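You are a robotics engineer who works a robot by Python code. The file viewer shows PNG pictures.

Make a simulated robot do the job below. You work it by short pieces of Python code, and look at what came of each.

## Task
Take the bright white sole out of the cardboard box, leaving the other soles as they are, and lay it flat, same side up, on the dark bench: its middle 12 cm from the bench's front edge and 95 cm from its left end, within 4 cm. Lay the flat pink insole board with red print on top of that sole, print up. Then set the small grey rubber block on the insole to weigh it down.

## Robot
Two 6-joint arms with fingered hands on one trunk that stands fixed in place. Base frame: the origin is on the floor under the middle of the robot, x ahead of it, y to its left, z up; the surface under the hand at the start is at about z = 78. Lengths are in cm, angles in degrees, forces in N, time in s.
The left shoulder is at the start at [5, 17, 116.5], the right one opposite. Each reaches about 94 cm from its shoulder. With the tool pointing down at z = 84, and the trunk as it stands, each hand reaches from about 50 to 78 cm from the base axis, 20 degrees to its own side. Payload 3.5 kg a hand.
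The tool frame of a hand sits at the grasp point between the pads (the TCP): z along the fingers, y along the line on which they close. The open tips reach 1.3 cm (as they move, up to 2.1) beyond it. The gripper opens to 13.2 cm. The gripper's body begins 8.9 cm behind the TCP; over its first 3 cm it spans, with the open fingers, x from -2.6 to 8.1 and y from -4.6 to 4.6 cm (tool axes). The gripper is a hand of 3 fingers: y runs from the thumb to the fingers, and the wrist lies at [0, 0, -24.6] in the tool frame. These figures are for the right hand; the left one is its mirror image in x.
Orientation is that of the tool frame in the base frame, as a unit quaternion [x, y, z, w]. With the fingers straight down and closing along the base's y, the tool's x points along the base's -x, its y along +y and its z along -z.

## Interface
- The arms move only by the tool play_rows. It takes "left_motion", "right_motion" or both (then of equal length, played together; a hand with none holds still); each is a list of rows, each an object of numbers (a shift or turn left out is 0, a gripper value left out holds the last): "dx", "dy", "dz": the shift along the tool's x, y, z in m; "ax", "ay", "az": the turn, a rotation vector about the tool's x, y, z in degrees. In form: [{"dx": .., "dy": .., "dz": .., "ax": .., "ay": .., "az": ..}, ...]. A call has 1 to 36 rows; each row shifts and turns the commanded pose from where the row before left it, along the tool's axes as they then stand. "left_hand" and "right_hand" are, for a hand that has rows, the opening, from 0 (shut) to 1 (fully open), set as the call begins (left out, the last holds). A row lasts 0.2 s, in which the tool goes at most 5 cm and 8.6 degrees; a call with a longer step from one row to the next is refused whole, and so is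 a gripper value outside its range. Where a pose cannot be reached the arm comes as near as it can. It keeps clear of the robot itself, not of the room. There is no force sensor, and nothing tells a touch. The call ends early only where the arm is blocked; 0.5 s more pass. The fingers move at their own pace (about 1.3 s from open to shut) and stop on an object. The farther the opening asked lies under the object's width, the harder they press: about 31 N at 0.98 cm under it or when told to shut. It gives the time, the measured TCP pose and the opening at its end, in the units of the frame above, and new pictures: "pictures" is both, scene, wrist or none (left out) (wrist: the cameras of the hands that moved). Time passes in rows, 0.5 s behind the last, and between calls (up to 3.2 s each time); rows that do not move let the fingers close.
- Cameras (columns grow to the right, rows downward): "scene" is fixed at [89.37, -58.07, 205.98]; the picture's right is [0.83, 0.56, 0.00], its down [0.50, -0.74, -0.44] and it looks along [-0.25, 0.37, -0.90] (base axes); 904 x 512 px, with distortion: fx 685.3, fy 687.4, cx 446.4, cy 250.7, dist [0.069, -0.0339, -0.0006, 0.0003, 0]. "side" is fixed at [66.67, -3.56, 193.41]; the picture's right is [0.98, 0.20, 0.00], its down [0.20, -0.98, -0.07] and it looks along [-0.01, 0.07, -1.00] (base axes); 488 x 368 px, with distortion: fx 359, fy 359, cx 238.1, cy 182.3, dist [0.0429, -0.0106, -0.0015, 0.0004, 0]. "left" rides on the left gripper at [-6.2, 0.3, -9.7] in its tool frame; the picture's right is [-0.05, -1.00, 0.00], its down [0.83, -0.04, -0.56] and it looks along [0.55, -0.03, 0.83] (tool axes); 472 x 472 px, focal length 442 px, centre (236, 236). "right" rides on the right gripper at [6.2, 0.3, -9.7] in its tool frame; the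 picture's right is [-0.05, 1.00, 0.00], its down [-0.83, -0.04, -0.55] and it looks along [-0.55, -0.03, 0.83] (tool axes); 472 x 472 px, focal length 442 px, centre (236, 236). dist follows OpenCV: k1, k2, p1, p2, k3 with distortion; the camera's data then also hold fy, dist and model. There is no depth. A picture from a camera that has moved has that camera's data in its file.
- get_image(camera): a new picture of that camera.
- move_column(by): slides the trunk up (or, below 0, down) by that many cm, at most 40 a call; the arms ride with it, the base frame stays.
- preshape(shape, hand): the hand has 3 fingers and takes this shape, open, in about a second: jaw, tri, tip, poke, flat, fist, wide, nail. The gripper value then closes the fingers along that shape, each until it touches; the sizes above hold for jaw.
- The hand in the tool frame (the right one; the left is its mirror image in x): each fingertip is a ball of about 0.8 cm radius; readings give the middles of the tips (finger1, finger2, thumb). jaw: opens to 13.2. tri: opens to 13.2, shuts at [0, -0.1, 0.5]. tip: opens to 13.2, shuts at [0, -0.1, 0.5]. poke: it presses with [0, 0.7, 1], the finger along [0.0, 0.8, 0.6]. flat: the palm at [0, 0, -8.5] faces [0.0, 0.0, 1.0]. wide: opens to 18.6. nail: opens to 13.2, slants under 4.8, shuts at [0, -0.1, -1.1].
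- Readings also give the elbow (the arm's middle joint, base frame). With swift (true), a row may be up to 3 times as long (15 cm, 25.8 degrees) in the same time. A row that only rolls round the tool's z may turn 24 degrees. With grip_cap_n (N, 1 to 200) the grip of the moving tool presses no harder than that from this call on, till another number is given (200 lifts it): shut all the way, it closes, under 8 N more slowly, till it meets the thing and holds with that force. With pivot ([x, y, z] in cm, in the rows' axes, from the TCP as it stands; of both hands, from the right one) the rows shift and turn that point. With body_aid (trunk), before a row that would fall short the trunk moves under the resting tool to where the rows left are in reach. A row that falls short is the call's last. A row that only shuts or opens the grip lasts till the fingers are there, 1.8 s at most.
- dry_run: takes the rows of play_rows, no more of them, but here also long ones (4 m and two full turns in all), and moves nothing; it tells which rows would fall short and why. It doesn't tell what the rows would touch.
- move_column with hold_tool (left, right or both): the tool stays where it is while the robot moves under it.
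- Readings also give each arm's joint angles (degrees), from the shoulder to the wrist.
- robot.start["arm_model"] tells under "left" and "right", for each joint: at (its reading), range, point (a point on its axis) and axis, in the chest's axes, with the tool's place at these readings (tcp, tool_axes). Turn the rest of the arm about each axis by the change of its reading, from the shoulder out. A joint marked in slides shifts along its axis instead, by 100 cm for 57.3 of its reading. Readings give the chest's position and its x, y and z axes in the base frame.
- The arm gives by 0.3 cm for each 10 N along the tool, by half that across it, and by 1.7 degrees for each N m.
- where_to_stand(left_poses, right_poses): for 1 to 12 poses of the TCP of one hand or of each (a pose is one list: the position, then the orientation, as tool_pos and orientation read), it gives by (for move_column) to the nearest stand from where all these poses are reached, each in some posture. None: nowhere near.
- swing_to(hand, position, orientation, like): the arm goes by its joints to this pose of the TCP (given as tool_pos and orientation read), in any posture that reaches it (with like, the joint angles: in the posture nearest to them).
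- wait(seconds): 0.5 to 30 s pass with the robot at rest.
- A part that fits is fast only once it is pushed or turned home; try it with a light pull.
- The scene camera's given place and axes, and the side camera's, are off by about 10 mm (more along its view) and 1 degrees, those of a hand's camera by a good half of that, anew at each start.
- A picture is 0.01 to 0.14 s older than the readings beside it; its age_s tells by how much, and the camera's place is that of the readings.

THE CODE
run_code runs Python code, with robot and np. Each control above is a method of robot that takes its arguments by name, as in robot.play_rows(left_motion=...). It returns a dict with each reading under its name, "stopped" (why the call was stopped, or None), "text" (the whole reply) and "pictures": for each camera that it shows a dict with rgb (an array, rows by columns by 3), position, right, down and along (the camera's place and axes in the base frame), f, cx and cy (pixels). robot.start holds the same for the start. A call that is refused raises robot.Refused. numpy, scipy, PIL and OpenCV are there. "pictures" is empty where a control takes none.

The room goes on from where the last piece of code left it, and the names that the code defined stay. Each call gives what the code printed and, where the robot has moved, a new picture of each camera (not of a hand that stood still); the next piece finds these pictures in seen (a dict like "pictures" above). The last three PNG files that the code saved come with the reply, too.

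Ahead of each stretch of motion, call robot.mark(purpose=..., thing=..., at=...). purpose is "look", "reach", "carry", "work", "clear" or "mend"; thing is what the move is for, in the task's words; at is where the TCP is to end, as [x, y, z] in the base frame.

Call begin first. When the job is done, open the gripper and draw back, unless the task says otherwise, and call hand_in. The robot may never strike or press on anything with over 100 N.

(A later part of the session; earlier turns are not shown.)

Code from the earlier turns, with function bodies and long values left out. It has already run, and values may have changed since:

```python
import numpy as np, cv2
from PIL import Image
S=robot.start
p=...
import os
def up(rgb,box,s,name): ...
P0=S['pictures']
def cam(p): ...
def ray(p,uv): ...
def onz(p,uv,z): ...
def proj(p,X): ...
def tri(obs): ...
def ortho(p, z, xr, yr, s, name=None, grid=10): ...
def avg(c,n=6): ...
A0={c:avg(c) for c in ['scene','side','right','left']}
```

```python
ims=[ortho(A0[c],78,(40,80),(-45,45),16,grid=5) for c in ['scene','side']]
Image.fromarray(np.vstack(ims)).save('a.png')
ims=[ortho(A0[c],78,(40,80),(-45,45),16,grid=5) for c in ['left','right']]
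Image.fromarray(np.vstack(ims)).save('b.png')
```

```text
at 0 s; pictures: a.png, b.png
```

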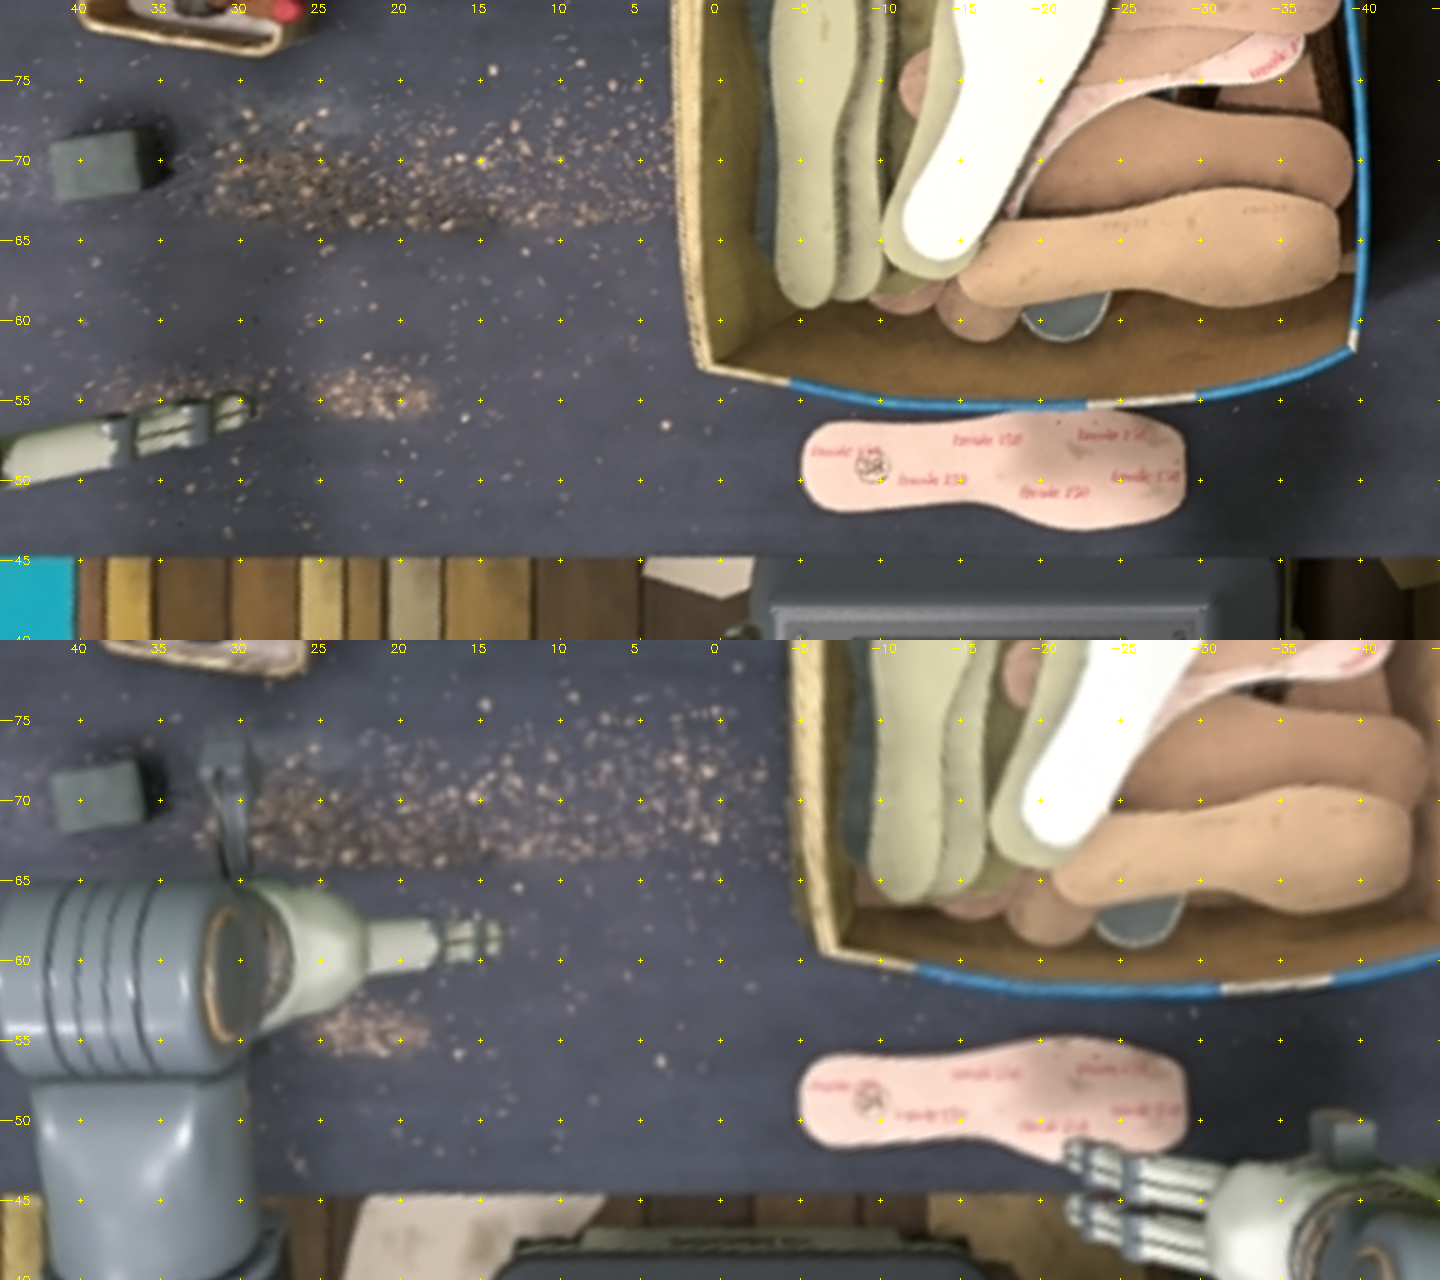

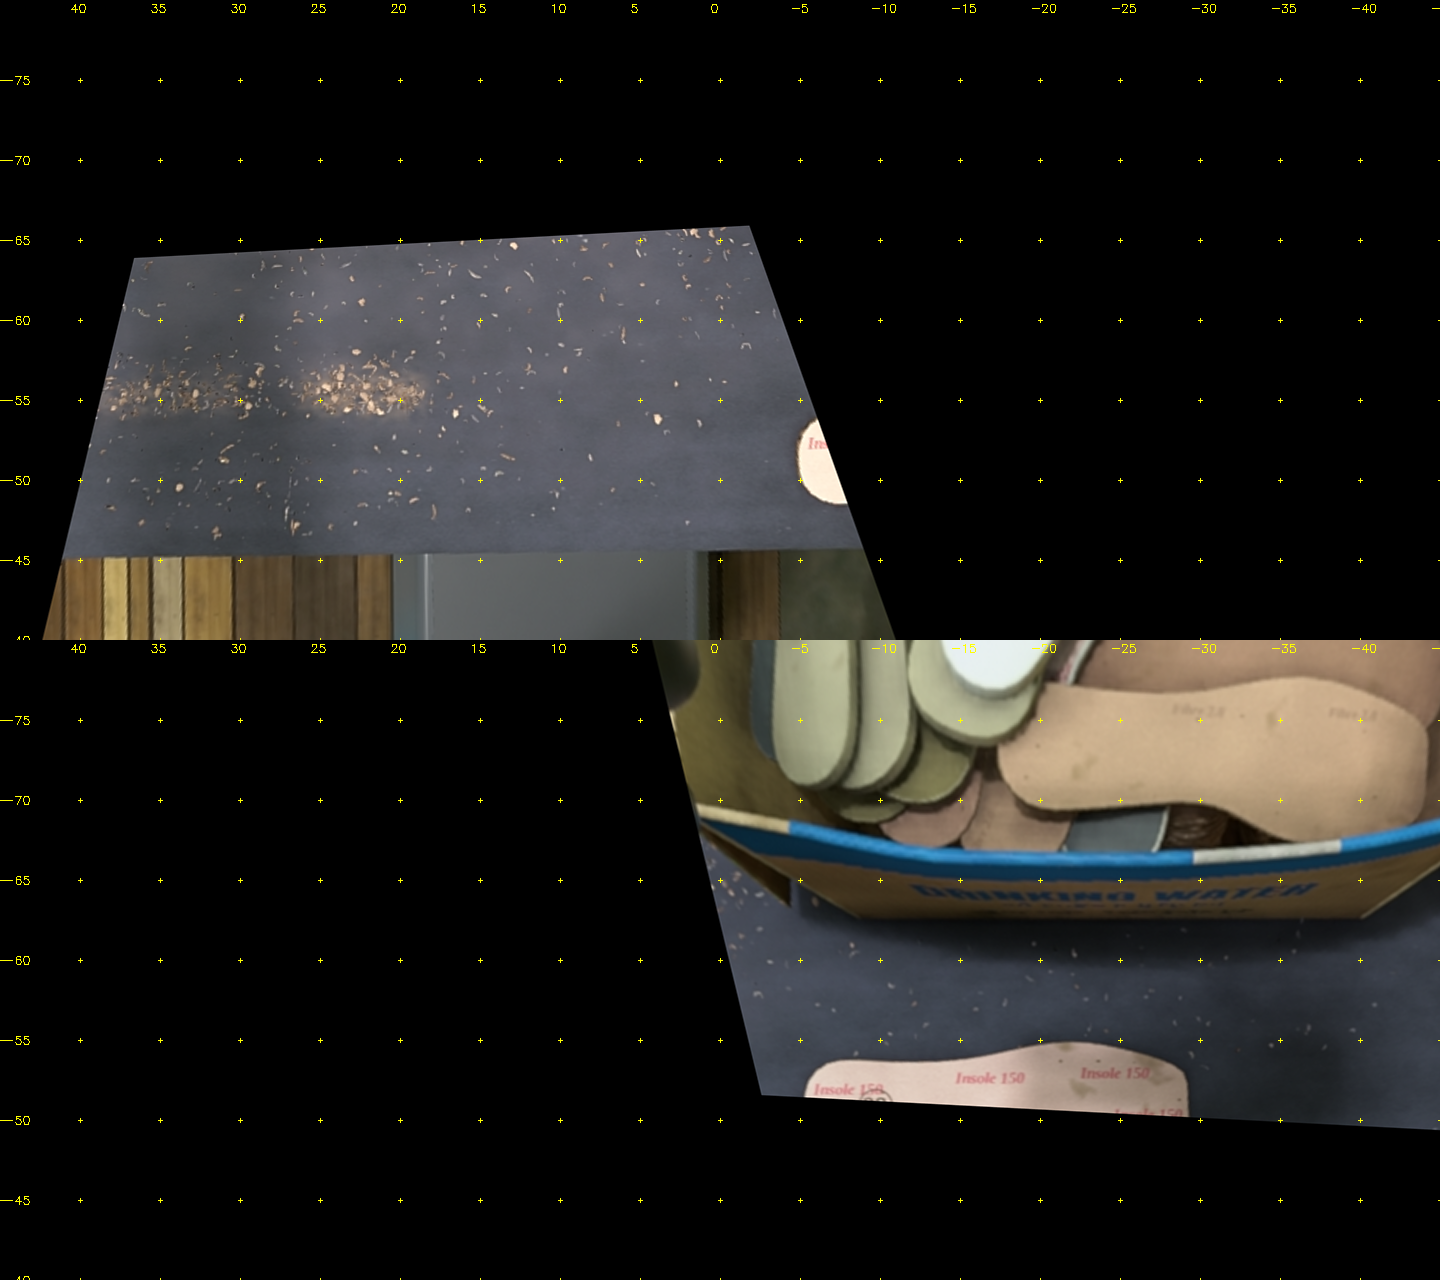

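```python
from scipy.optimize import least_squares
from scipy.spatial.transform import Rotation as Rot, Slerp
from scipy.spatial import cKDTree
from scipy import ndimage as ndi
def contour(p,seed,score,thr,s=6):
    im=cv2.resize(p['rgb'].astype(np.float32),None,fx=s,fy=s,interpolation=cv2.INTER_CUBIC)
    m=(score(im)>thr).astype(np.uint8)
    m=cv2.morphologyEx(m,cv2.MORPH_OPEN,cv2.getStructuringElement(cv2.MORPH_ELLIPSE,(4*s+1,4*s+1)))
    lab,n=ndi.label(m);m=(lab==lab[int(seed[1]*s),int(seed[0]*s)]).astype(np.uint8)
    cs,_=cv2.findContours(m,cv2.RETR_EXTERNAL,cv2.CHAIN_APPROX_NONE)
    c=max(cs,key=len)[:,0,:].astype(float)
    return (c+0.5)/s-0.5
blue=lambda im:im[...,2]
Cw={'scene':contour(A0['scene'],(520,370),blue,195),'side':contour(A0['side'],(275,290),blue,195),'right':contour(A0['right'],(255,360),blue,190)}
def onplane(p,uv,pl,c0=(77,-22)):
    t,v=ray(p,uv);n=np.array([-pl[1],-pl[2],1.]);d=pl[0]-pl[1]*c0[0]-pl[2]*c0[1]
    return t+v*((d-n@t)/(v@n))[:,None]
def cdist(Xa,Xb):
    # signed distance from points Xa to closed polyline Xb (in xy)
    T=cKDTree(Xb[:,:2]);_,i=T.query(Xa[:,:2]);k=8
    tg=Xb[(i+k)%len(Xb),:2]-Xb[(i-k)%len(Xb),:2];tg/=np.linalg.norm(tg,axis=1,keepdims=True)
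    d=Xa[:,:2]-Xb[i,:2]
    return d[:,0]*tg[:,1]-d[:,1]*tg[:,0]
def f(pl):
    X={c:onplane(A0[c],Cw[c],pl) for c in Cw}
    return np.r_[cdist(X['scene'][::15],X['right']),cdist(X['side'][::10],X['right'])]
r=least_squares(f,[92,0,0],loss='soft_l1',f_scale=0.2);print(r.x,np.std(r.fun))
pl=r.x
import matplotlib; matplotlib.use('Agg'); import matplotlib.pyplot as plt
plt.figure(figsize=(8,10))
for c in Cw:
    X=onplane(A0[c],Cw[c],pl);plt.plot(X[:,1],X[:,0],label=c)
plt.gca().invert_xaxis();plt.axis('equal');plt.grid();plt.legend();plt.savefig('a.png');plt.close()
def pose(S,h): return np.array(S[h+'_tool_pos']),Rot.from_quat(S[h+'_orientation'])
def tips(S,h):
    p,R=pose(S,h);return p+R.apply(S[h+'_fingertips'])
def crop_marks(p,pts,c,half,s):
    x0,y0=int(c[0])-half,int(c[1])-half
    pad=np.pad(p['rgb'],((half*2,half*2),(half*2,half*2),(0,0)))
    im=cv2.resize(pad[y0+2*half:y0+4*half,x0+2*half:x0+4*half],None,fx=s,fy=s,interpolation=cv2.INTER_CUBIC)
    for X in pts:
        u=proj(p,X);d=(np.array(X)-p['position'])@p['along']
        q=((u-[x0,y0]+0.5)*s-0.5)
        cv2.circle(im,tuple(int(round(a)) for a in q),int(0.8/d*p['f']*s),(255,0,0),1)
    return im
T=np.vstack([tips(S,'left'),tips(S,'right')])
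rows=[]
for c in ['scene','side']:
    rows.append(np.hstack([crop_marks(A0[c],T,proj(A0[c],T[i]),20,12) for i in (2,3,5)]))
Image.fromarray(np.vstack(rows)).save('b.png')
```

```text
[9.33059586e+01 9.83549607e-02 4.00651411e-02] 0.21047745178983535
Traceback (most recent call last):
  File "code5", line 30, in <module>
    import matplotlib; matplotlib.use('Agg'); import matplotlib.pyplot as plt
    ^^^^^^^^^^^^^^^^^
ModuleNotFoundError: No module named 'matplotlib'
at 0 s; pictures: none, as the robot has not moved
```

```python
pl=r.x
def plotxy(curves,xr,yr,s,name,bg=None):
    im=np.full((int((xr[1]-xr[0])*s),int((yr[1]-yr[0])*s),3),40,np.uint8) if bg is None else bg
    cols=[(255,60,60),(60,255,60),(80,160,255),(255,255,0),(255,0,255),(0,255,255)]
    for X,c in zip(curves,cols*3):
        q=np.c_[(yr[1]-X[:,1])*s,(xr[1]-X[:,0])*s].round().astype(np.int32)
        cv2.polylines(im,[q],True,c,1)
    for x in range(int(xr[0]),int(xr[1])+1,2): cv2.putText(im,str(x),(0,int((xr[1]-x)*s)+4),0,0.4,(255,255,0),1)
    for y in range(int(yr[0]),int(yr[1])+1,2): cv2.putText(im,str(y),(int((yr[1]-y)*s)-10,12),0,0.4,(255,255,0),1)
    Image.fromarray(im).save(name)
plotxy([onplane(A0[c],Cw[c],pl) for c in Cw],(62,94),(-34,-10),30,'a.png')
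def pose(S,h): return np.array(S[h+'_tool_pos']),Rot.from_quat(S[h+'_orientation'])
def tips(S,h):
    p,R=pose(S,h);return p+R.apply(S[h+'_fingertips'])
def crop_marks(p,pts,c,half,s):
    x0,y0=int(c[0])-half,int(c[1])-half
    pad=np.pad(p['rgb'],((half*2,half*2),(half*2,half*2),(0,0)))
    im=cv2.resize(pad[y0+2*half:y0+4*half,x0+2*half:x0+4*half],None,fx=s,fy=s,interpolation=cv2.INTER_CUBIC)
    for X in pts:
        u=proj(p,X);d=(np.array(X)-p['position'])@p['along']
        q=((u-[x0,y0]+0.5)*s-0.5)
        cv2.circle(im,tuple(int(round(a)) for a in q),int(0.8/d*p['f']*s),(255,0,0),1)
    return im
T=np.vstack([tips(S,'left'),tips(S,'right')])
rows=[]
for c in ['scene','side']:
    rows.append(np.hstack([crop_marks(A0[c],T,proj(A0[c],T[i]),20,12) for i in (2,3,5)]))
Image.fromarray(np.vstack(rows)).save('b.png')
```

```text
at 0 s; pictures: a.png, b.png
```

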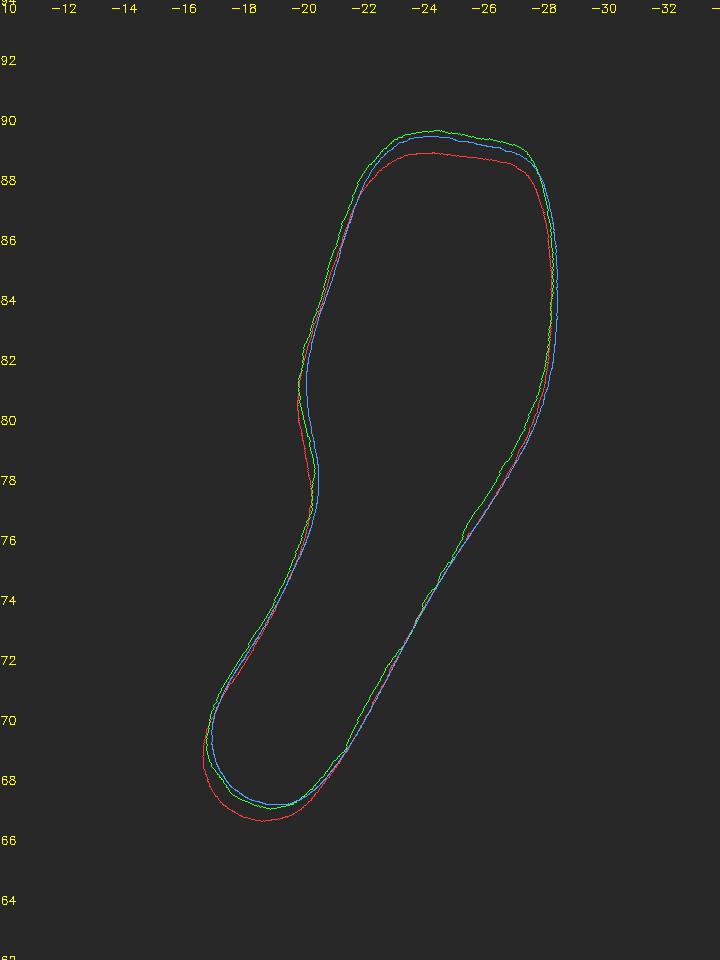

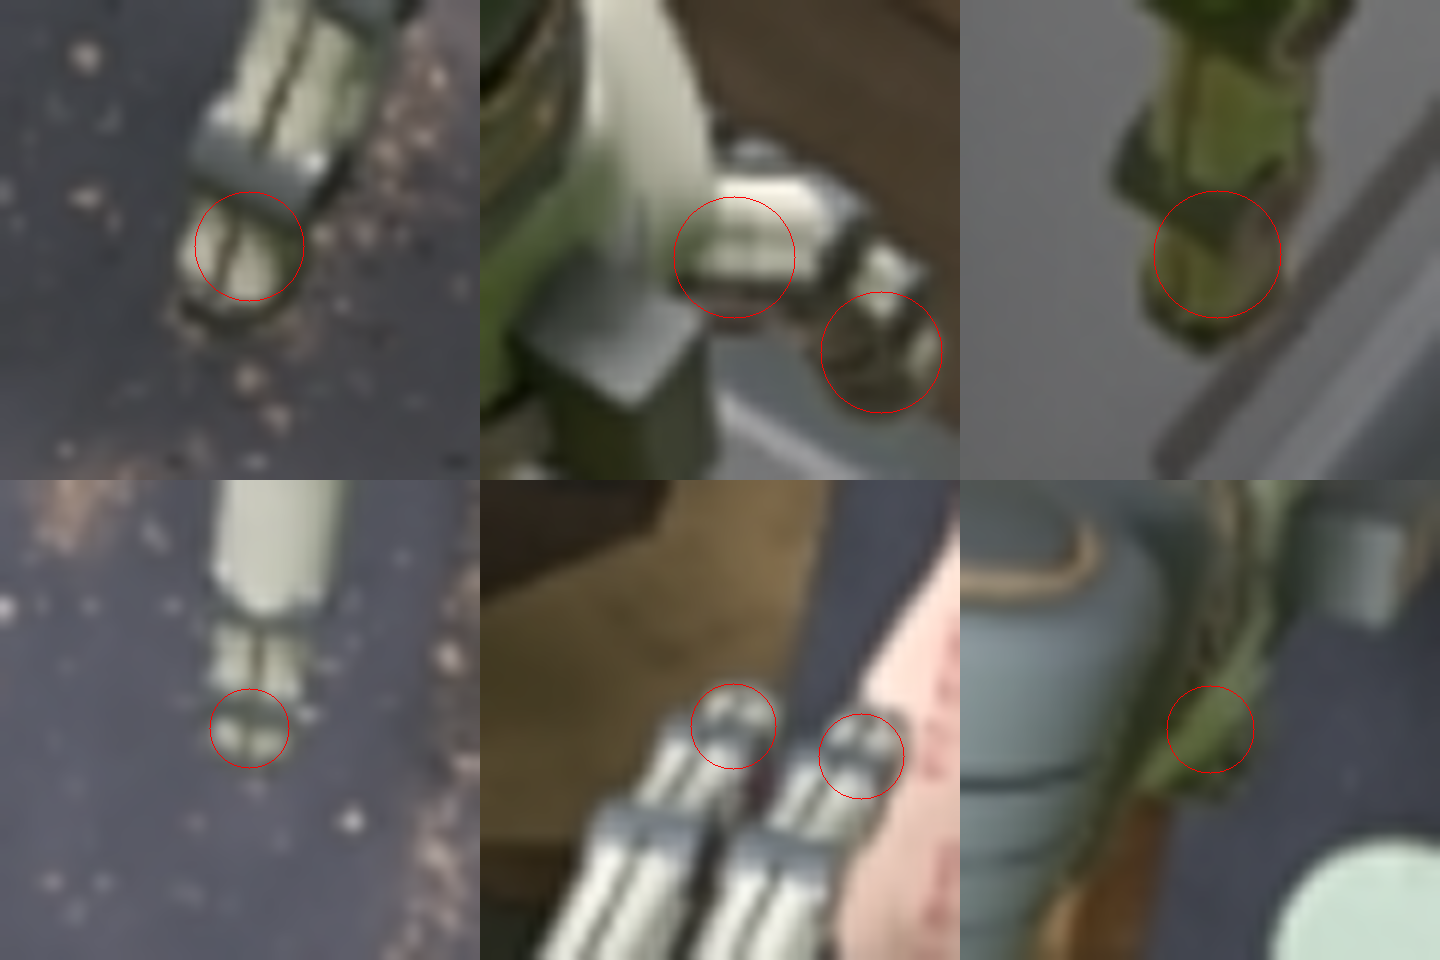

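```python
RD=Rot.from_quat([0,1,0,0])
def Ryaw(yaw,normal=(0,0,1)):
    n=np.array(normal,float);n/=np.linalg.norm(n)
    ax=np.cross([0,0,1],n);s=np.linalg.norm(ax)
    Rt=Rot.from_rotvec(ax/s*np.arcsin(s)) if s>1e-9 else Rot.identity()
    return Rt*Rot.from_euler('z',yaw,degrees=True)*RD
CMD={h:pose(S,h) for h in('left','right')}
def path_rows(h,wps,v=4.0,w=7.5,blend=4.0,nmin=2,ramp=2.0,start=None):
    p0,R0=start or CMD[h]
    Ps=[np.array(p0,float)]+[np.array(q[0],float) for q in wps];Rs=[R0]+[q[1] for q in wps]
    dp=[];dq=[]
    for i in range(len(wps)):
        L=max(np.linalg.norm(Ps[i+1]-Ps[i]),np.degrees((Rs[i].inv()*Rs[i+1]).magnitude())*v/w,1e-3)
        n=max(int(L*20),2);t=np.arange(n)/n
        dp.append(Ps[i]+t[:,None]*(Ps[i+1]-Ps[i]));dq.append(Slerp([0,1],Rot.concatenate([Rs[i],Rs[i+1]]))(t).as_quat())
    dp=np.vstack(dp+[Ps[-1][None]]);dq=np.vstack(dq+[Rs[-1].as_quat()[None]])
    for i in range(1,len(dq)):
        if dq[i]@dq[i-1]<0: dq[i]*=-1
    if len(wps)>1 and blend>0:
        k=int(blend*20)
        pad=lambda a:np.vstack([np.repeat(a[:1],k,0),a,np.repeat(a[-1:],k,0)])
        dp=ndi.uniform_filter1d(pad(dp),k,axis=0,mode='nearest');dq=ndi.uniform_filter1d(pad(dq),k,axis=0,mode='nearest')
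    RR=Rot.from_quat(dq)
    ds=np.maximum(np.linalg.norm(np.diff(dp,axis=0),axis=1)/v,np.degrees((RR[:-1].inv()*RR[1:]).magnitude())/w)+1e-9
    s=np.r_[0,np.cumsum(ds)]
    N=nmin
    while True:
        wt=np.minimum(1,np.minimum(np.arange(N)+0.75,N-np.arange(N)-0.25)/ramp)
        if s[-1]/wt.sum()*wt.max()<=1: break
        N+=1
    ss=np.cumsum(wt)/wt.sum()*s[-1]
    PP=np.c_[[np.interp(ss,s,dp[:,j]) for j in range(3)]].T
    QQ=Rot.from_quat(np.c_[[np.interp(ss,s,dq[:,j]) for j in range(4)]].T)
    rows=[];p,R=np.array(p0,float),R0
    for i in range(N):
        d=R.inv().apply(PP[i]-p)/100;a=np.degrees((R.inv()*QQ[i]).as_rotvec())
        rows.append(dict(dx=float(d[0]),dy=float(d[1]),dz=float(d[2]),ax=float(a[0]),ay=float(a[1]),az=float(a[2])))
        p,R=PP[i],QQ[i]
    return rows,(p,R),PP
LOG=[]
def report(r,h):
    p,R=pose(r,h);e=np.degrees((R*CMD[h][1].inv()).as_rotvec())
    print(h,'t',r['clock'],'stopped',r['stopped'],'pos',p,'err',(p-CMD[h][0]).round(2),'rot err',e.round(2),'open',r[h+'_opening'],'tips',r[h+'_fingertips'],'J',r[h+'_joint angles'],'chest',r['chest position'])
def play(h,rows,end,opening=None,**kw):
    global last
    a={h+'_motion':rows}
    if opening is not None: a[h+'_hand']=float(opening)
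    last=robot.play_rows(**a,**kw);CMD[h]=end;LOG.append(last);report(last,h)
    return last
def go(h,wps,opening=None,v=4.0,w=7.5,blend=4.0,nmin=2,ramp=2.0,**kw):
    rows,end,PP=path_rows(h,wps,v,w,blend,nmin,ramp)
    return play(h,rows,end,opening,**kw)
RL=Ryaw(-84,(0,-np.tan(np.radians(10)),1))
rows,end,PP=path_rows('left',[((67,38,111),RL)])
print(len(rows),robot.dry_run(left_motion=rows)['text'])
```

```text
13 every row is in reach
left fingertips at the last pose, as now bent (base frame): [[74.6, 37.8, 110.3], [74.4, 40.2, 110.7], [59.7, 37.5, 110.3]]
at 0 s; pictures: scene, side
```

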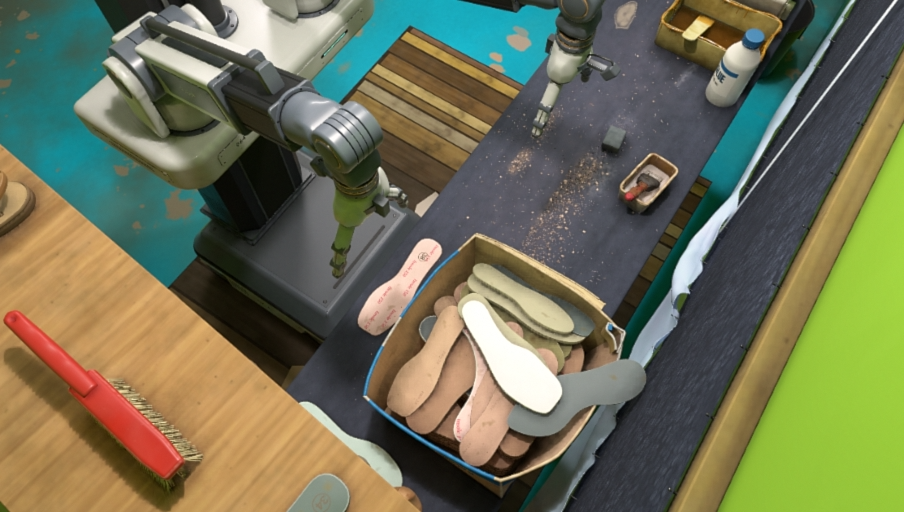

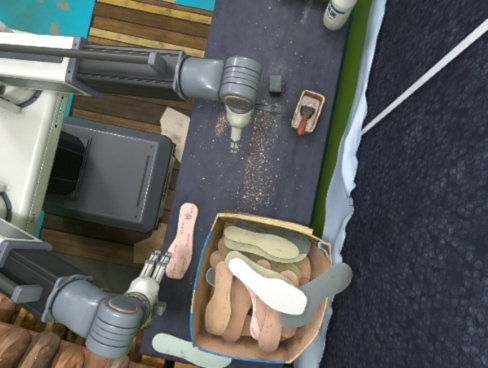

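```python
robot.mark(purpose='look',thing="dark bench's left end",at=[67,38,111])
play('left',rows,end)
A1={c:avg(c,4) for c in ['left','scene','side']}
up(A1['left']['rgb'],(0,0,472,472),2.5,'a.png')
ortho(A1['left'],78,(35,100),(30,135),12,'b.png',grid=5)
```

```text
left t 3.1 stopped None pos [ 67.    38.17 111.01] err [0.   0.17 0.01] rot err [ 0.07  0.06 -0.22] open 13.18 tips [[-1.27, 7.41, 0.59], [1.23, 7.35, 0.5], [-0.04, -7.54, 0.41]] J [15.4, 106.1, 0.0, 14.4, -9.8, -103.3, -12.0] chest [-0.18, -0.31, 116.39]
at 3 s; pictures: scene, left, side, a.png, b.png
```

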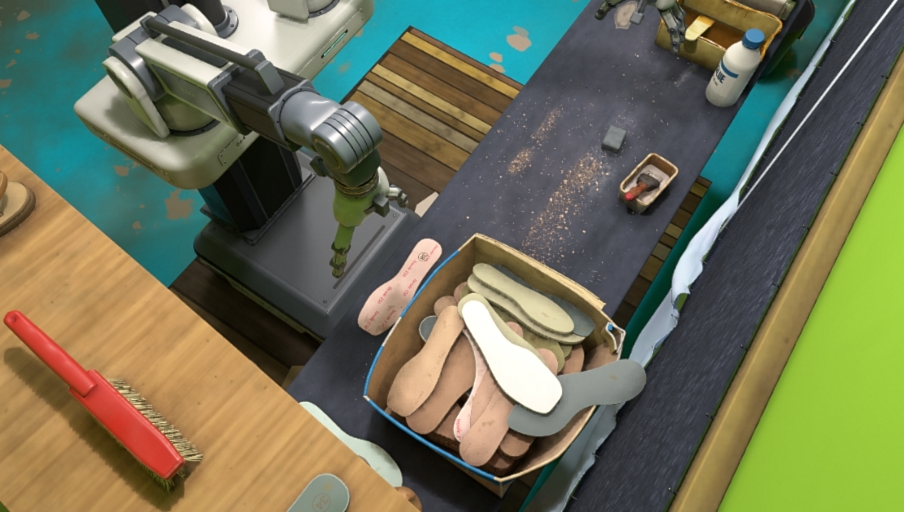

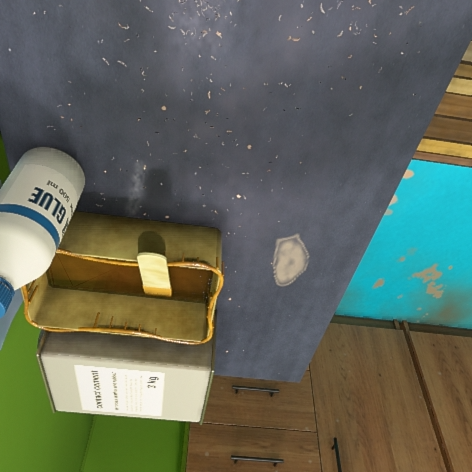

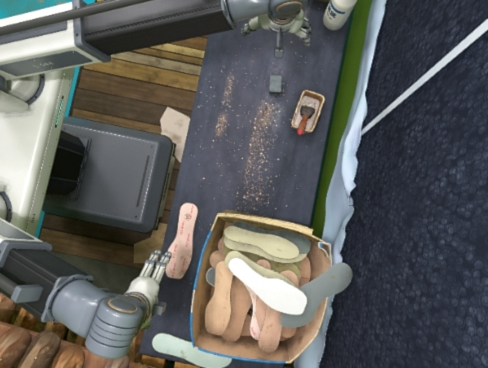

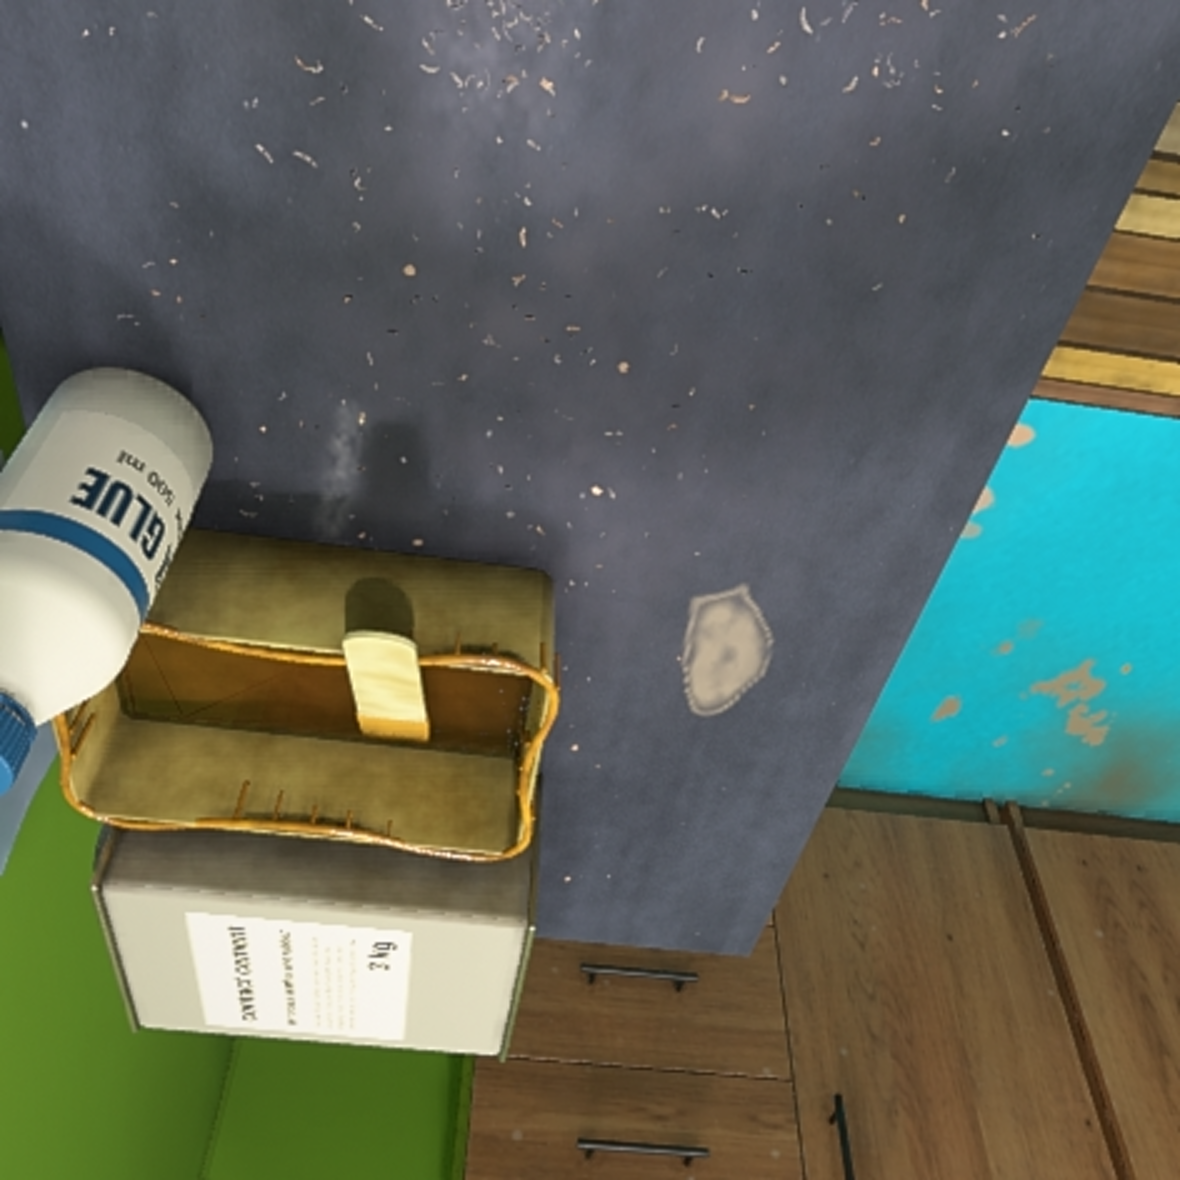

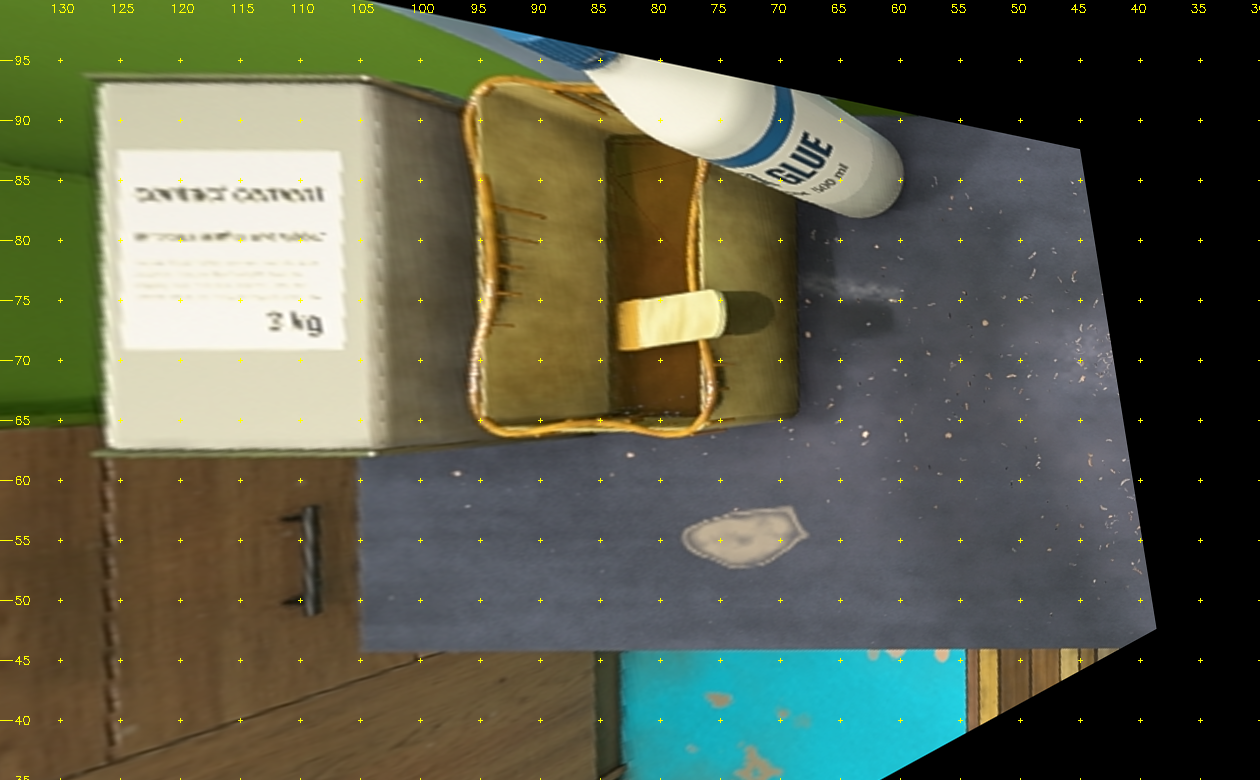

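```python
nS=np.array([-pl[1],-pl[2],1]);nS/=np.linalg.norm(nS)
G=np.array([74.0,-21.6,pl[0]+pl[1]*(74-77)+pl[2]*0.4])
RG=Ryaw(-29.5,nS)
pre=G+nS*6.5
rows,end,PP=path_rows('right',[(pre+nS*5+[-1,0,0],RG),(pre,RG)],blend=6)
print(len(rows),PP.round(1),robot.dry_run(right_motion=rows)['text'])
r2,e2,_=path_rows('right',[(G,RG)],start=end)
d=robot.dry_run(right_motion=rows+r2)['text'];print(d)
if 'every row is in reach' in d:
    robot.mark(purpose='reach',thing='bright white sole',at=G.round(1).tolist())
    play('right',rows,end,opening=6.8/13.2)
    A2={c:avg(c,4) for c in ['right','scene','side']};S2=last
    up(A2['right']['rgb'],(0,0,472,472),2.5,'a.png')
```

```text
9 [[ 53.5 -24.1 113.2]
 [ 56.3 -23.8 111.9]
 [ 59.5 -23.4 110.4]
 [ 62.7 -23.1 108.9]
 [ 65.9 -22.7 107.3]
 [ 69.1 -22.4 105.8]
 [ 71.8 -22.1 103.6]
 [ 73.  -21.9 100.8]
 [ 73.4 -21.9  99.5]] every row is in reach
right fingertips at the last pose, as now bent (base frame): [[76.0, -14.6, 99.6], [78.1, -15.8, 99.7], [69.8, -28.2, 98.5]]
every row is in reach
right fingertips at the last pose, as now bent (base frame): [[76.7, -14.4, 93.1], [78.8, -15.6, 93.3], [70.4, -27.9, 92.1]]
right t 6.0 stopped None pos [ 73.7  -21.85  99.63] err [0.34 0.01 0.14] rot err [-0.05 -0.31  0.03] open 6.79 tips [[1.24, 4.2, 0.53], [-1.14, 4.19, 0.46], [-0.08, -4.29, 0.34]] J [4.7, 96.5, 0.0, 14.2, 2.6, -90.9, -65.1] chest [-0.16, -0.31, 116.39]
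at 6 s; pictures: scene, right, side, a.png
```

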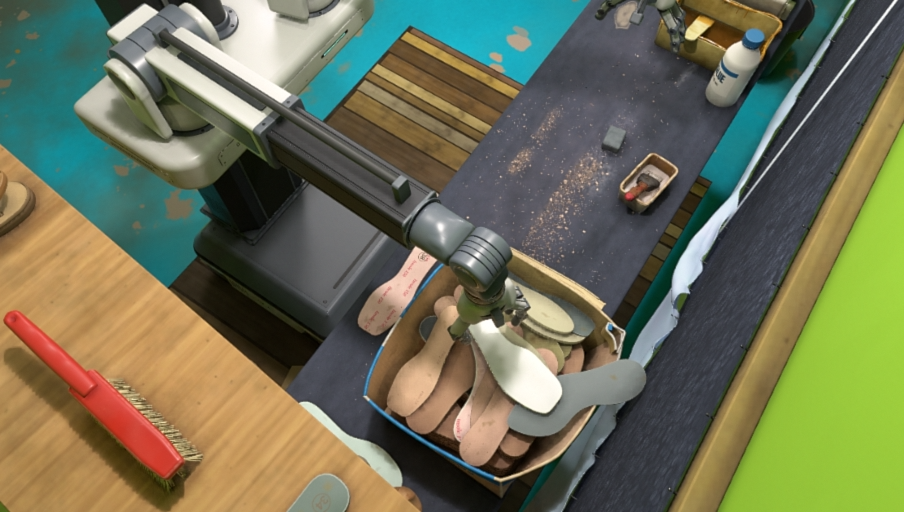

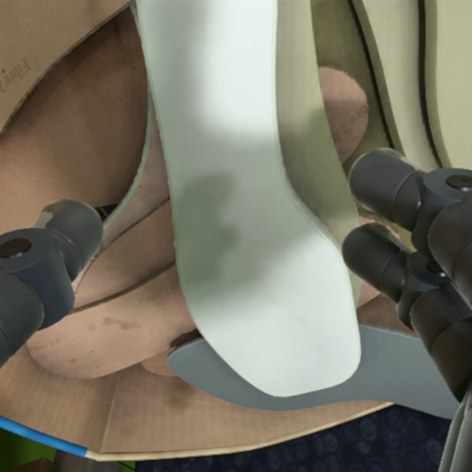

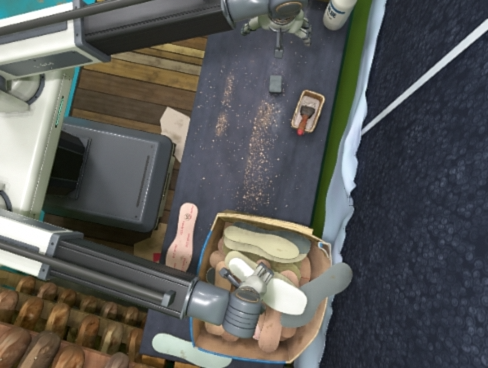

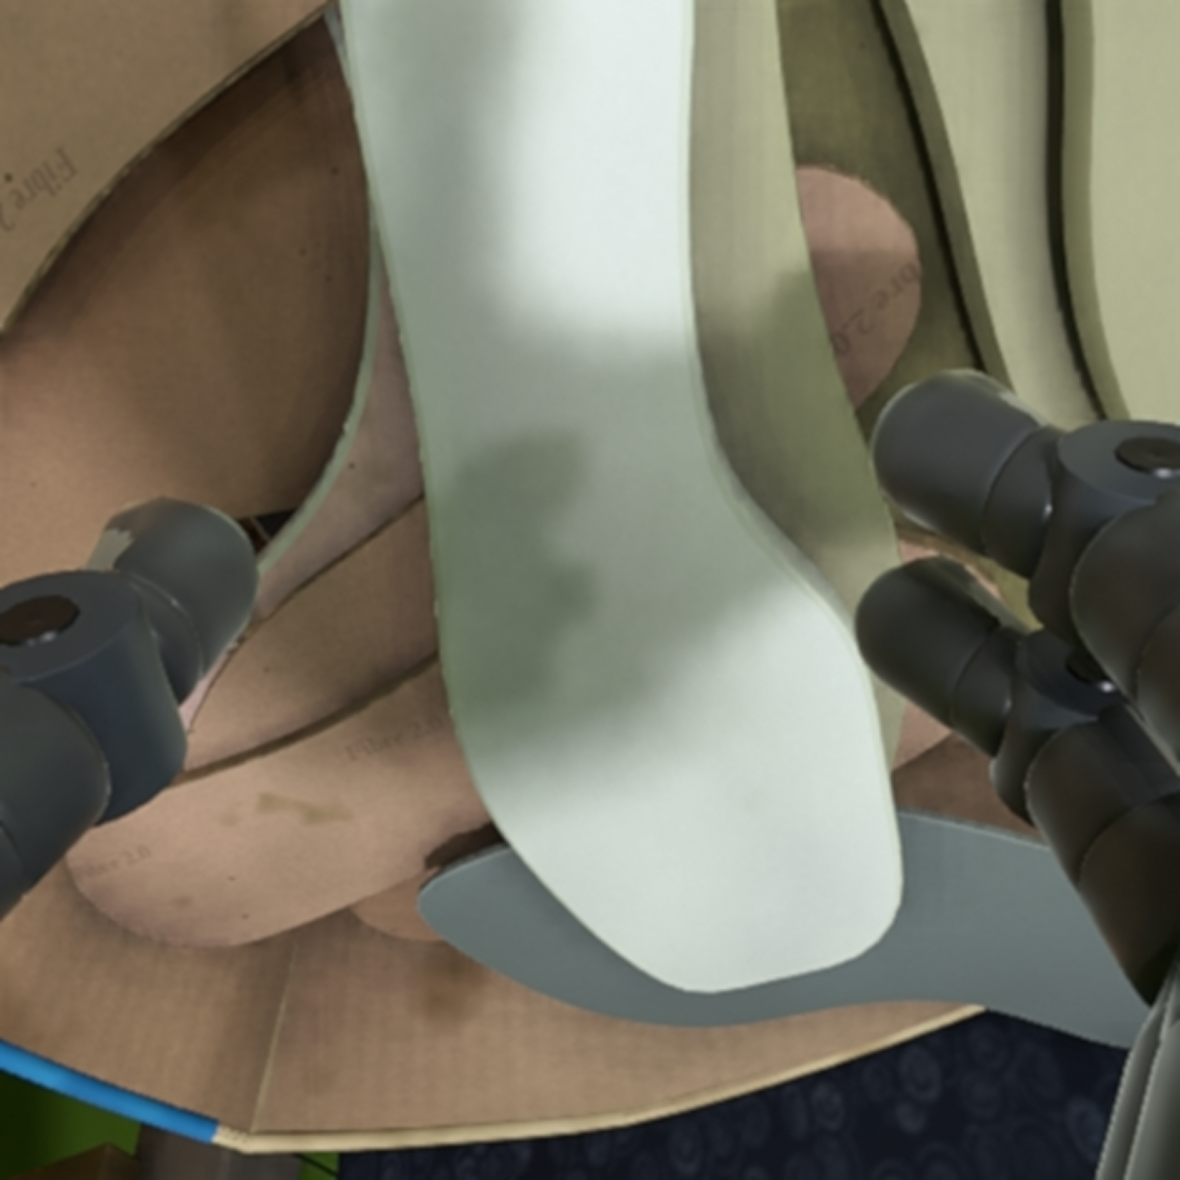

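```python
S2=robot.get_image(camera='right');report(S2,'right')
p=A2['right'];print({k:v for k,v in p.items() if k!='rgb'})
def overlay(p,s,curves=(),balls=(),box=None,name='a.png',gain=1.0,pts=()):
    h,w=p['rgb'].shape[:2];x0,y0,x1,y1=box or (0,0,w,h)
    src=(255*(p['rgb'][y0:y1,x0:x1]/255.)**(1/gain)).astype(np.uint8)
    im=cv2.resize(src,None,fx=s,fy=s,interpolation=cv2.INTER_CUBIC)
    tq=lambda u:((np.array(u)-[x0,y0]+0.5)*s-0.5).round().astype(np.int32)
    cols=[(255,0,0),(0,200,0),(0,80,255),(255,0,255),(255,160,0)]
    for X,c in zip(curves,cols*3): cv2.polylines(im,[tq(proj(p,X))],False,c,1)
    for X in balls:
        d=np.array(X)-p['position'];e1=np.cross(d,[0.3,0.1,1]);e1/=np.linalg.norm(e1);e2=np.cross(d,e1);e2/=np.linalg.norm(e2)
        a=np.linspace(0,2*np.pi,60)[:,None]
        cv2.polylines(im,[tq(proj(p,X+0.8*(np.cos(a)*e1+np.sin(a)*e2)))],True,(255,255,0),1)
    for X in pts: cv2.drawMarker(im,tuple(int(a) for a in tq(proj(p,X))),(0,255,255),cv2.MARKER_CROSS,9,1)
    if name: Image.fromarray(im).save(name)
    return im
overlay(p,2.5,[onplane(A0['right'],Cw['right'],pl),onplane(A0['side'],Cw['side'],pl)],tips(S2,'right'),gain=1.3)
```

```text
Traceback (most recent call last):
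  File "code10", line 2, in <module>
    S2=robot.get_image(camera='right');report(S2,'right')
                                       ~~~~~~^^^^^^^^^^^^
  File "code7", line 43, in report
    p,R=pose(r,h);e=np.degrees((R*CMD[h][1].inv()).as_rotvec())
        ~~~~^^^^^
  File "code6", line 13, in pose
    def pose(S,h): return np.array(S[h+'_tool_pos']),Rot.from_quat(S[h+'_orientation'])
                                   ~^^^^^^^^^^^^^^^
KeyError: 'right_tool_pos'
at 6 s; pictures: none, as the robot has not moved
```

```python
print(S2.keys())
def mount(Sx,p,h):
    tp,tR=pose(Sx,h);Rc=Rot.from_matrix(np.array([p['right'],p['down'],p['along']]).T)
    return tR.inv().apply(p['position']-tp),tR.inv()*Rc
MT={h:mount(S,P0[h],h) for h in('left','right')};print({h:(MT[h][0].round(2),MT[h][1].as_matrix().T.round(3)) for h in MT})
def toolfromcam(p,h):
    Rc=Rot.from_matrix(np.array([p['right'],p['down'],p['along']]).T);R=Rc*MT[h][1].inv()
    return p['position']-R.apply(MT[h][0]),R
p=A2['right'];tp,tR=toolfromcam(p,'right');print(tp.round(2),CMD['right'][0].round(2),np.degrees((tR*CMD['right'][1].inv()).as_rotvec()).round(2))
def overlay(p,s,curves=(),balls=(),box=None,name='a.png',gain=1.0,pts=()):
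    h,w=p['rgb'].shape[:2];x0,y0,x1,y1=box or (0,0,w,h)
    src=(255*(p['rgb'][y0:y1,x0:x1]/255.)**(1/gain)).astype(np.uint8)
    im=cv2.resize(src,None,fx=s,fy=s,interpolation=cv2.INTER_CUBIC)
    tq=lambda u:((np.array(u)-[x0,y0]+0.5)*s-0.5).round().astype(np.int32)
    cols=[(255,0,0),(0,200,0),(0,80,255),(255,0,255),(255,160,0)]
    for X,c in zip(curves,cols*3): cv2.polylines(im,[tq(proj(p,X))],False,c,1)
    for X in balls:
        d=np.array(X)-p['position'];e1=np.cross(d,[0.3,0.1,1]);e1/=np.linalg.norm(e1);e2=np.cross(d,e1);e2/=np.linalg.norm(e2)
        a=np.linspace(0,2*np.pi,60)[:,None]
        cv2.polylines(im,[tq(proj(p,X+0.8*(np.cos(a)*e1+np.sin(a)*e2)))],True,(255,255,0),1)
    for X in pts: cv2.drawMarker(im,tuple(int(a) for a in tq(proj(p,X))),(0,255,255),cv2.MARKER_CROSS,9,1)
    if name: Image.fromarray(im).save(name)
    return im
_=overlay(p,2.5,[onplane(A0['right'],Cw['right'],pl),onplane(A0['side'],Cw['side'],pl)],tp+tR.apply(last['right_fingertips']),gain=1.3)
```

```text
dict_keys(['stopped', 'text', 'taken', 'pictures'])
{'left': (array([-6.22,  0.38, -9.62]), array([[-0.051, -0.999, -0.002],
       [ 0.83 , -0.041, -0.557],
       [ 0.556, -0.03 ,  0.831]])), 'right': (array([ 6.29,  0.41, -9.75]), array([[-0.051,  0.999,  0.001],
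       [-0.831, -0.042, -0.555],
       [-0.555, -0.029,  0.832]]))}
[ 73.52 -21.82  99.54] [ 73.36 -21.86  99.49] [ 0.03 -0.27 -0.08]
at 6 s; pictures: a.png
```

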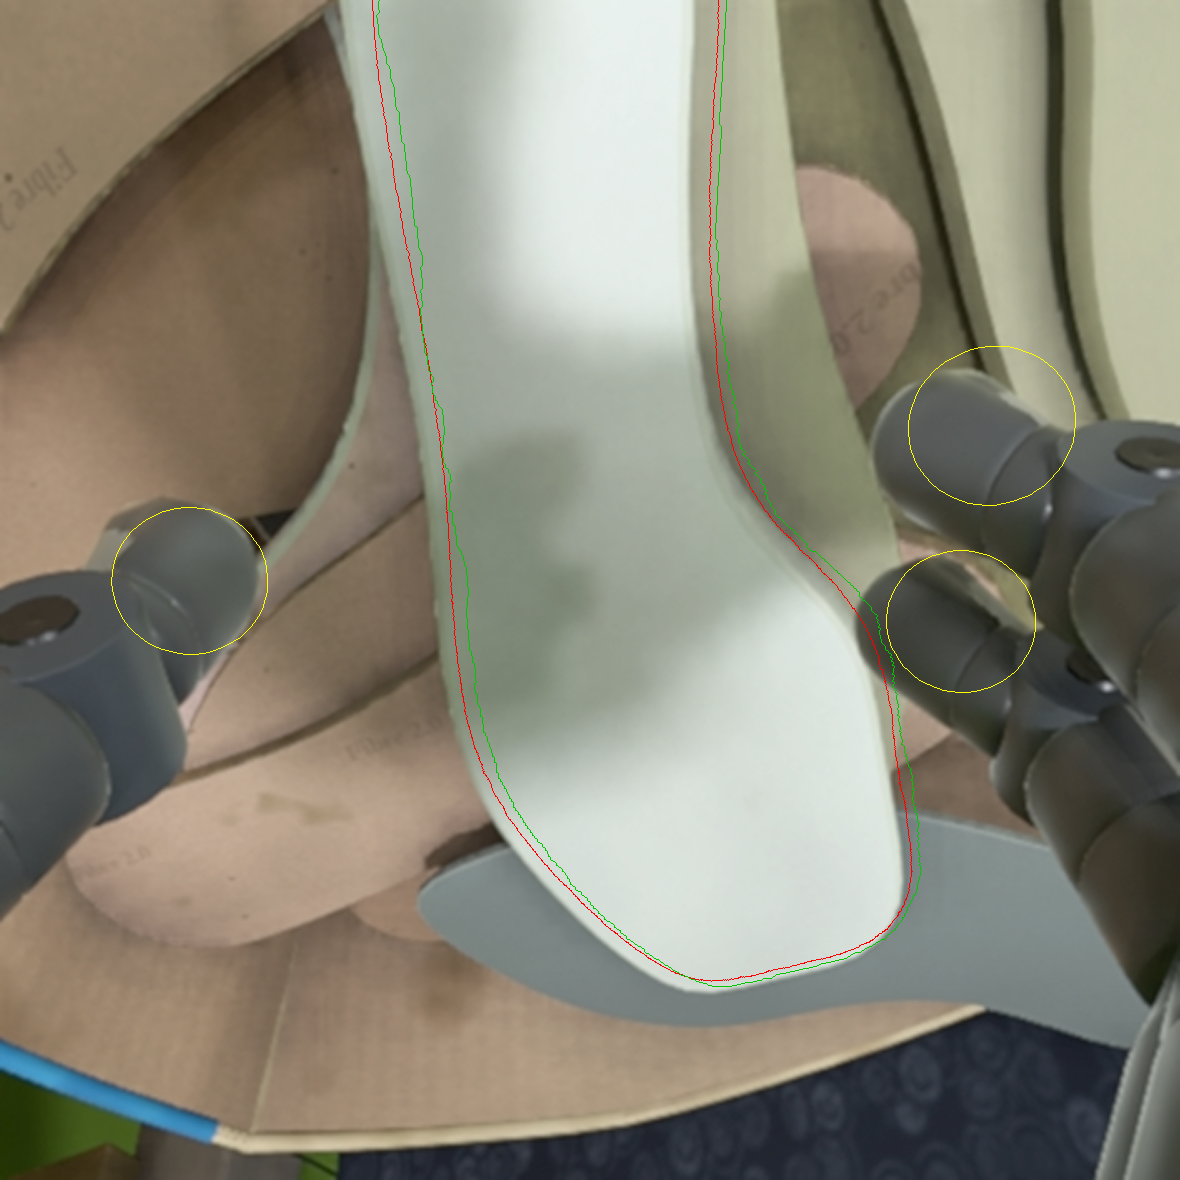

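```python
V={'scene':A1['scene'],'side':A1['side'],'scene0':A0['scene'],'side0':A0['side'],'left0':A0['left'],'left1':A1['left'],'right0':A0['right'],'right2':A2['right']}
def patch(p,X,half,s,n=(0,0,1)):
    g=np.arange(-half,half+1e-6,1/s);Y,Xx=np.meshgrid(-g,-g)
    n=np.array(n,float);Z=-(n[0]*Xx+n[1]*Y)/n[2]
    W=np.c_[Xx.ravel(),Y.ravel(),Z.ravel()]+X
    uv=proj(p,W).reshape(Xx.shape+(2,)).astype(np.float32)
    h,w=p['rgb'].shape[:2]
    ok=(uv[...,0].min()>=0)and(uv[...,1].min()>=0)and(uv[...,0].max()<w-1)and(uv[...,1].max()<h-1) and (np.array(X)-p['position'])@p['along']>0
    return cv2.remap(p['rgb'].astype(np.float32),uv[...,0],uv[...,1],cv2.INTER_CUBIC),ok
def match(pa,pb,X,half=2.0,srch=1.2,s=20,blur=0.2,n=(0,0,1)):
    a,oa=patch(pa,X,half,s,n);b,ob=patch(pb,X,half+srch,s,n)
    if not(oa and ob): return None
    F=lambda im:cv2.GaussianBlur(im.mean(2),(0,0),blur*s)-cv2.GaussianBlur(im.mean(2),(0,0),blur*s*4)
    a=F(a);b=F(b)
    gy,gx=np.gradient(a);ev=np.linalg.eigvalsh([[(gx*gx).mean(),(gx*gy).mean()],[(gx*gy).mean(),(gy*gy).mean()]])
    m=cv2.matchTemplate(b,a,cv2.TM_CCOEFF_NORMED);_,mx,_,(cx,cy)=cv2.minMaxLoc(m)
    if min(cx,cy)==0 or cx==m.shape[1]-1 or cy==m.shape[0]-1: return None
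    sx=cx+0.5*(m[cy,cx-1]-m[cy,cx+1])/(m[cy,cx-1]-2*m[cy,cx]+m[cy,cx+1]);sy=cy+0.5*(m[cy-1,cx]-m[cy+1,cx])/(m[cy-1,cx]-2*m[cy,cx]+m[cy+1,cx])
    d=np.array([-(sy-(m.shape[0]-1)/2)/s,-(sx-(m.shape[1]-1)/2)/s,0]);d[2]=-(n[0]*d[0]+n[1]*d[1])/n[2]
    return mx,ev[0]/ev[1],a.std(),proj(pa,X),proj(pb,X+d),d
MB=[]
def freebench(x,y):
    if y<5 and x>53 and y>-50: return False
    if 23<y<44 and x>73: return False
    if 32<y<45 and 64<x<76: return False
    if y>55 and x>76: return False
    if y>65 and x>60: return False
    return True
for a,b in [('left0','scene'),('left0','side'),('left1','scene0'),('left1','side0'),('scene','side'),('right0','scene0'),('right0','side0')]:
    k=0;ds=[]
    for x in np.arange(48,88,2.5):
        for y in np.arange(-30,80,2.5):
            if not freebench(x,y): continue
            r_=match(V[a],V[b],np.array([x,y,78.]))
            if r_ and r_[0]>0.85 and r_[1]>0.3 and r_[2]>1.0: MB.append((a,b,r_[3],r_[4]));k+=1;ds.append(r_[5])
    print(a,b,k,np.round(np.median(ds,0),2) if k else None,np.round(np.std(ds,0),2) if k else None)
ims=[ortho(V[c],92,(58,96),(-44,-6),18,grid=5) for c in ['right0','right2','scene0','side0']]
Image.fromarray(np.vstack([np.hstack(ims[:2]),np.hstack(ims[2:])])).save('a.png')
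```

```text
left0 scene 43 [-0.25 -0.63  0.  ] [0.1  0.08 0.  ]
left0 side 23 [-0.09 -0.22  0.  ] [0.08 0.06 0.  ]
left1 scene0 21 [-0.75 -0.11  0.  ] [0.07 0.11 0.  ]
left1 side0 14 [-0.58  0.59  0.  ] [0.04 0.06 0.  ]
scene side 73 [0.25 0.48 0.  ] [0.08 0.15 0.  ]
right0 scene0 0 None None
right0 side0 1 [0.25 0.02 0.  ] [0. 0. 0.]
at 6 s; pictures: a.png
```

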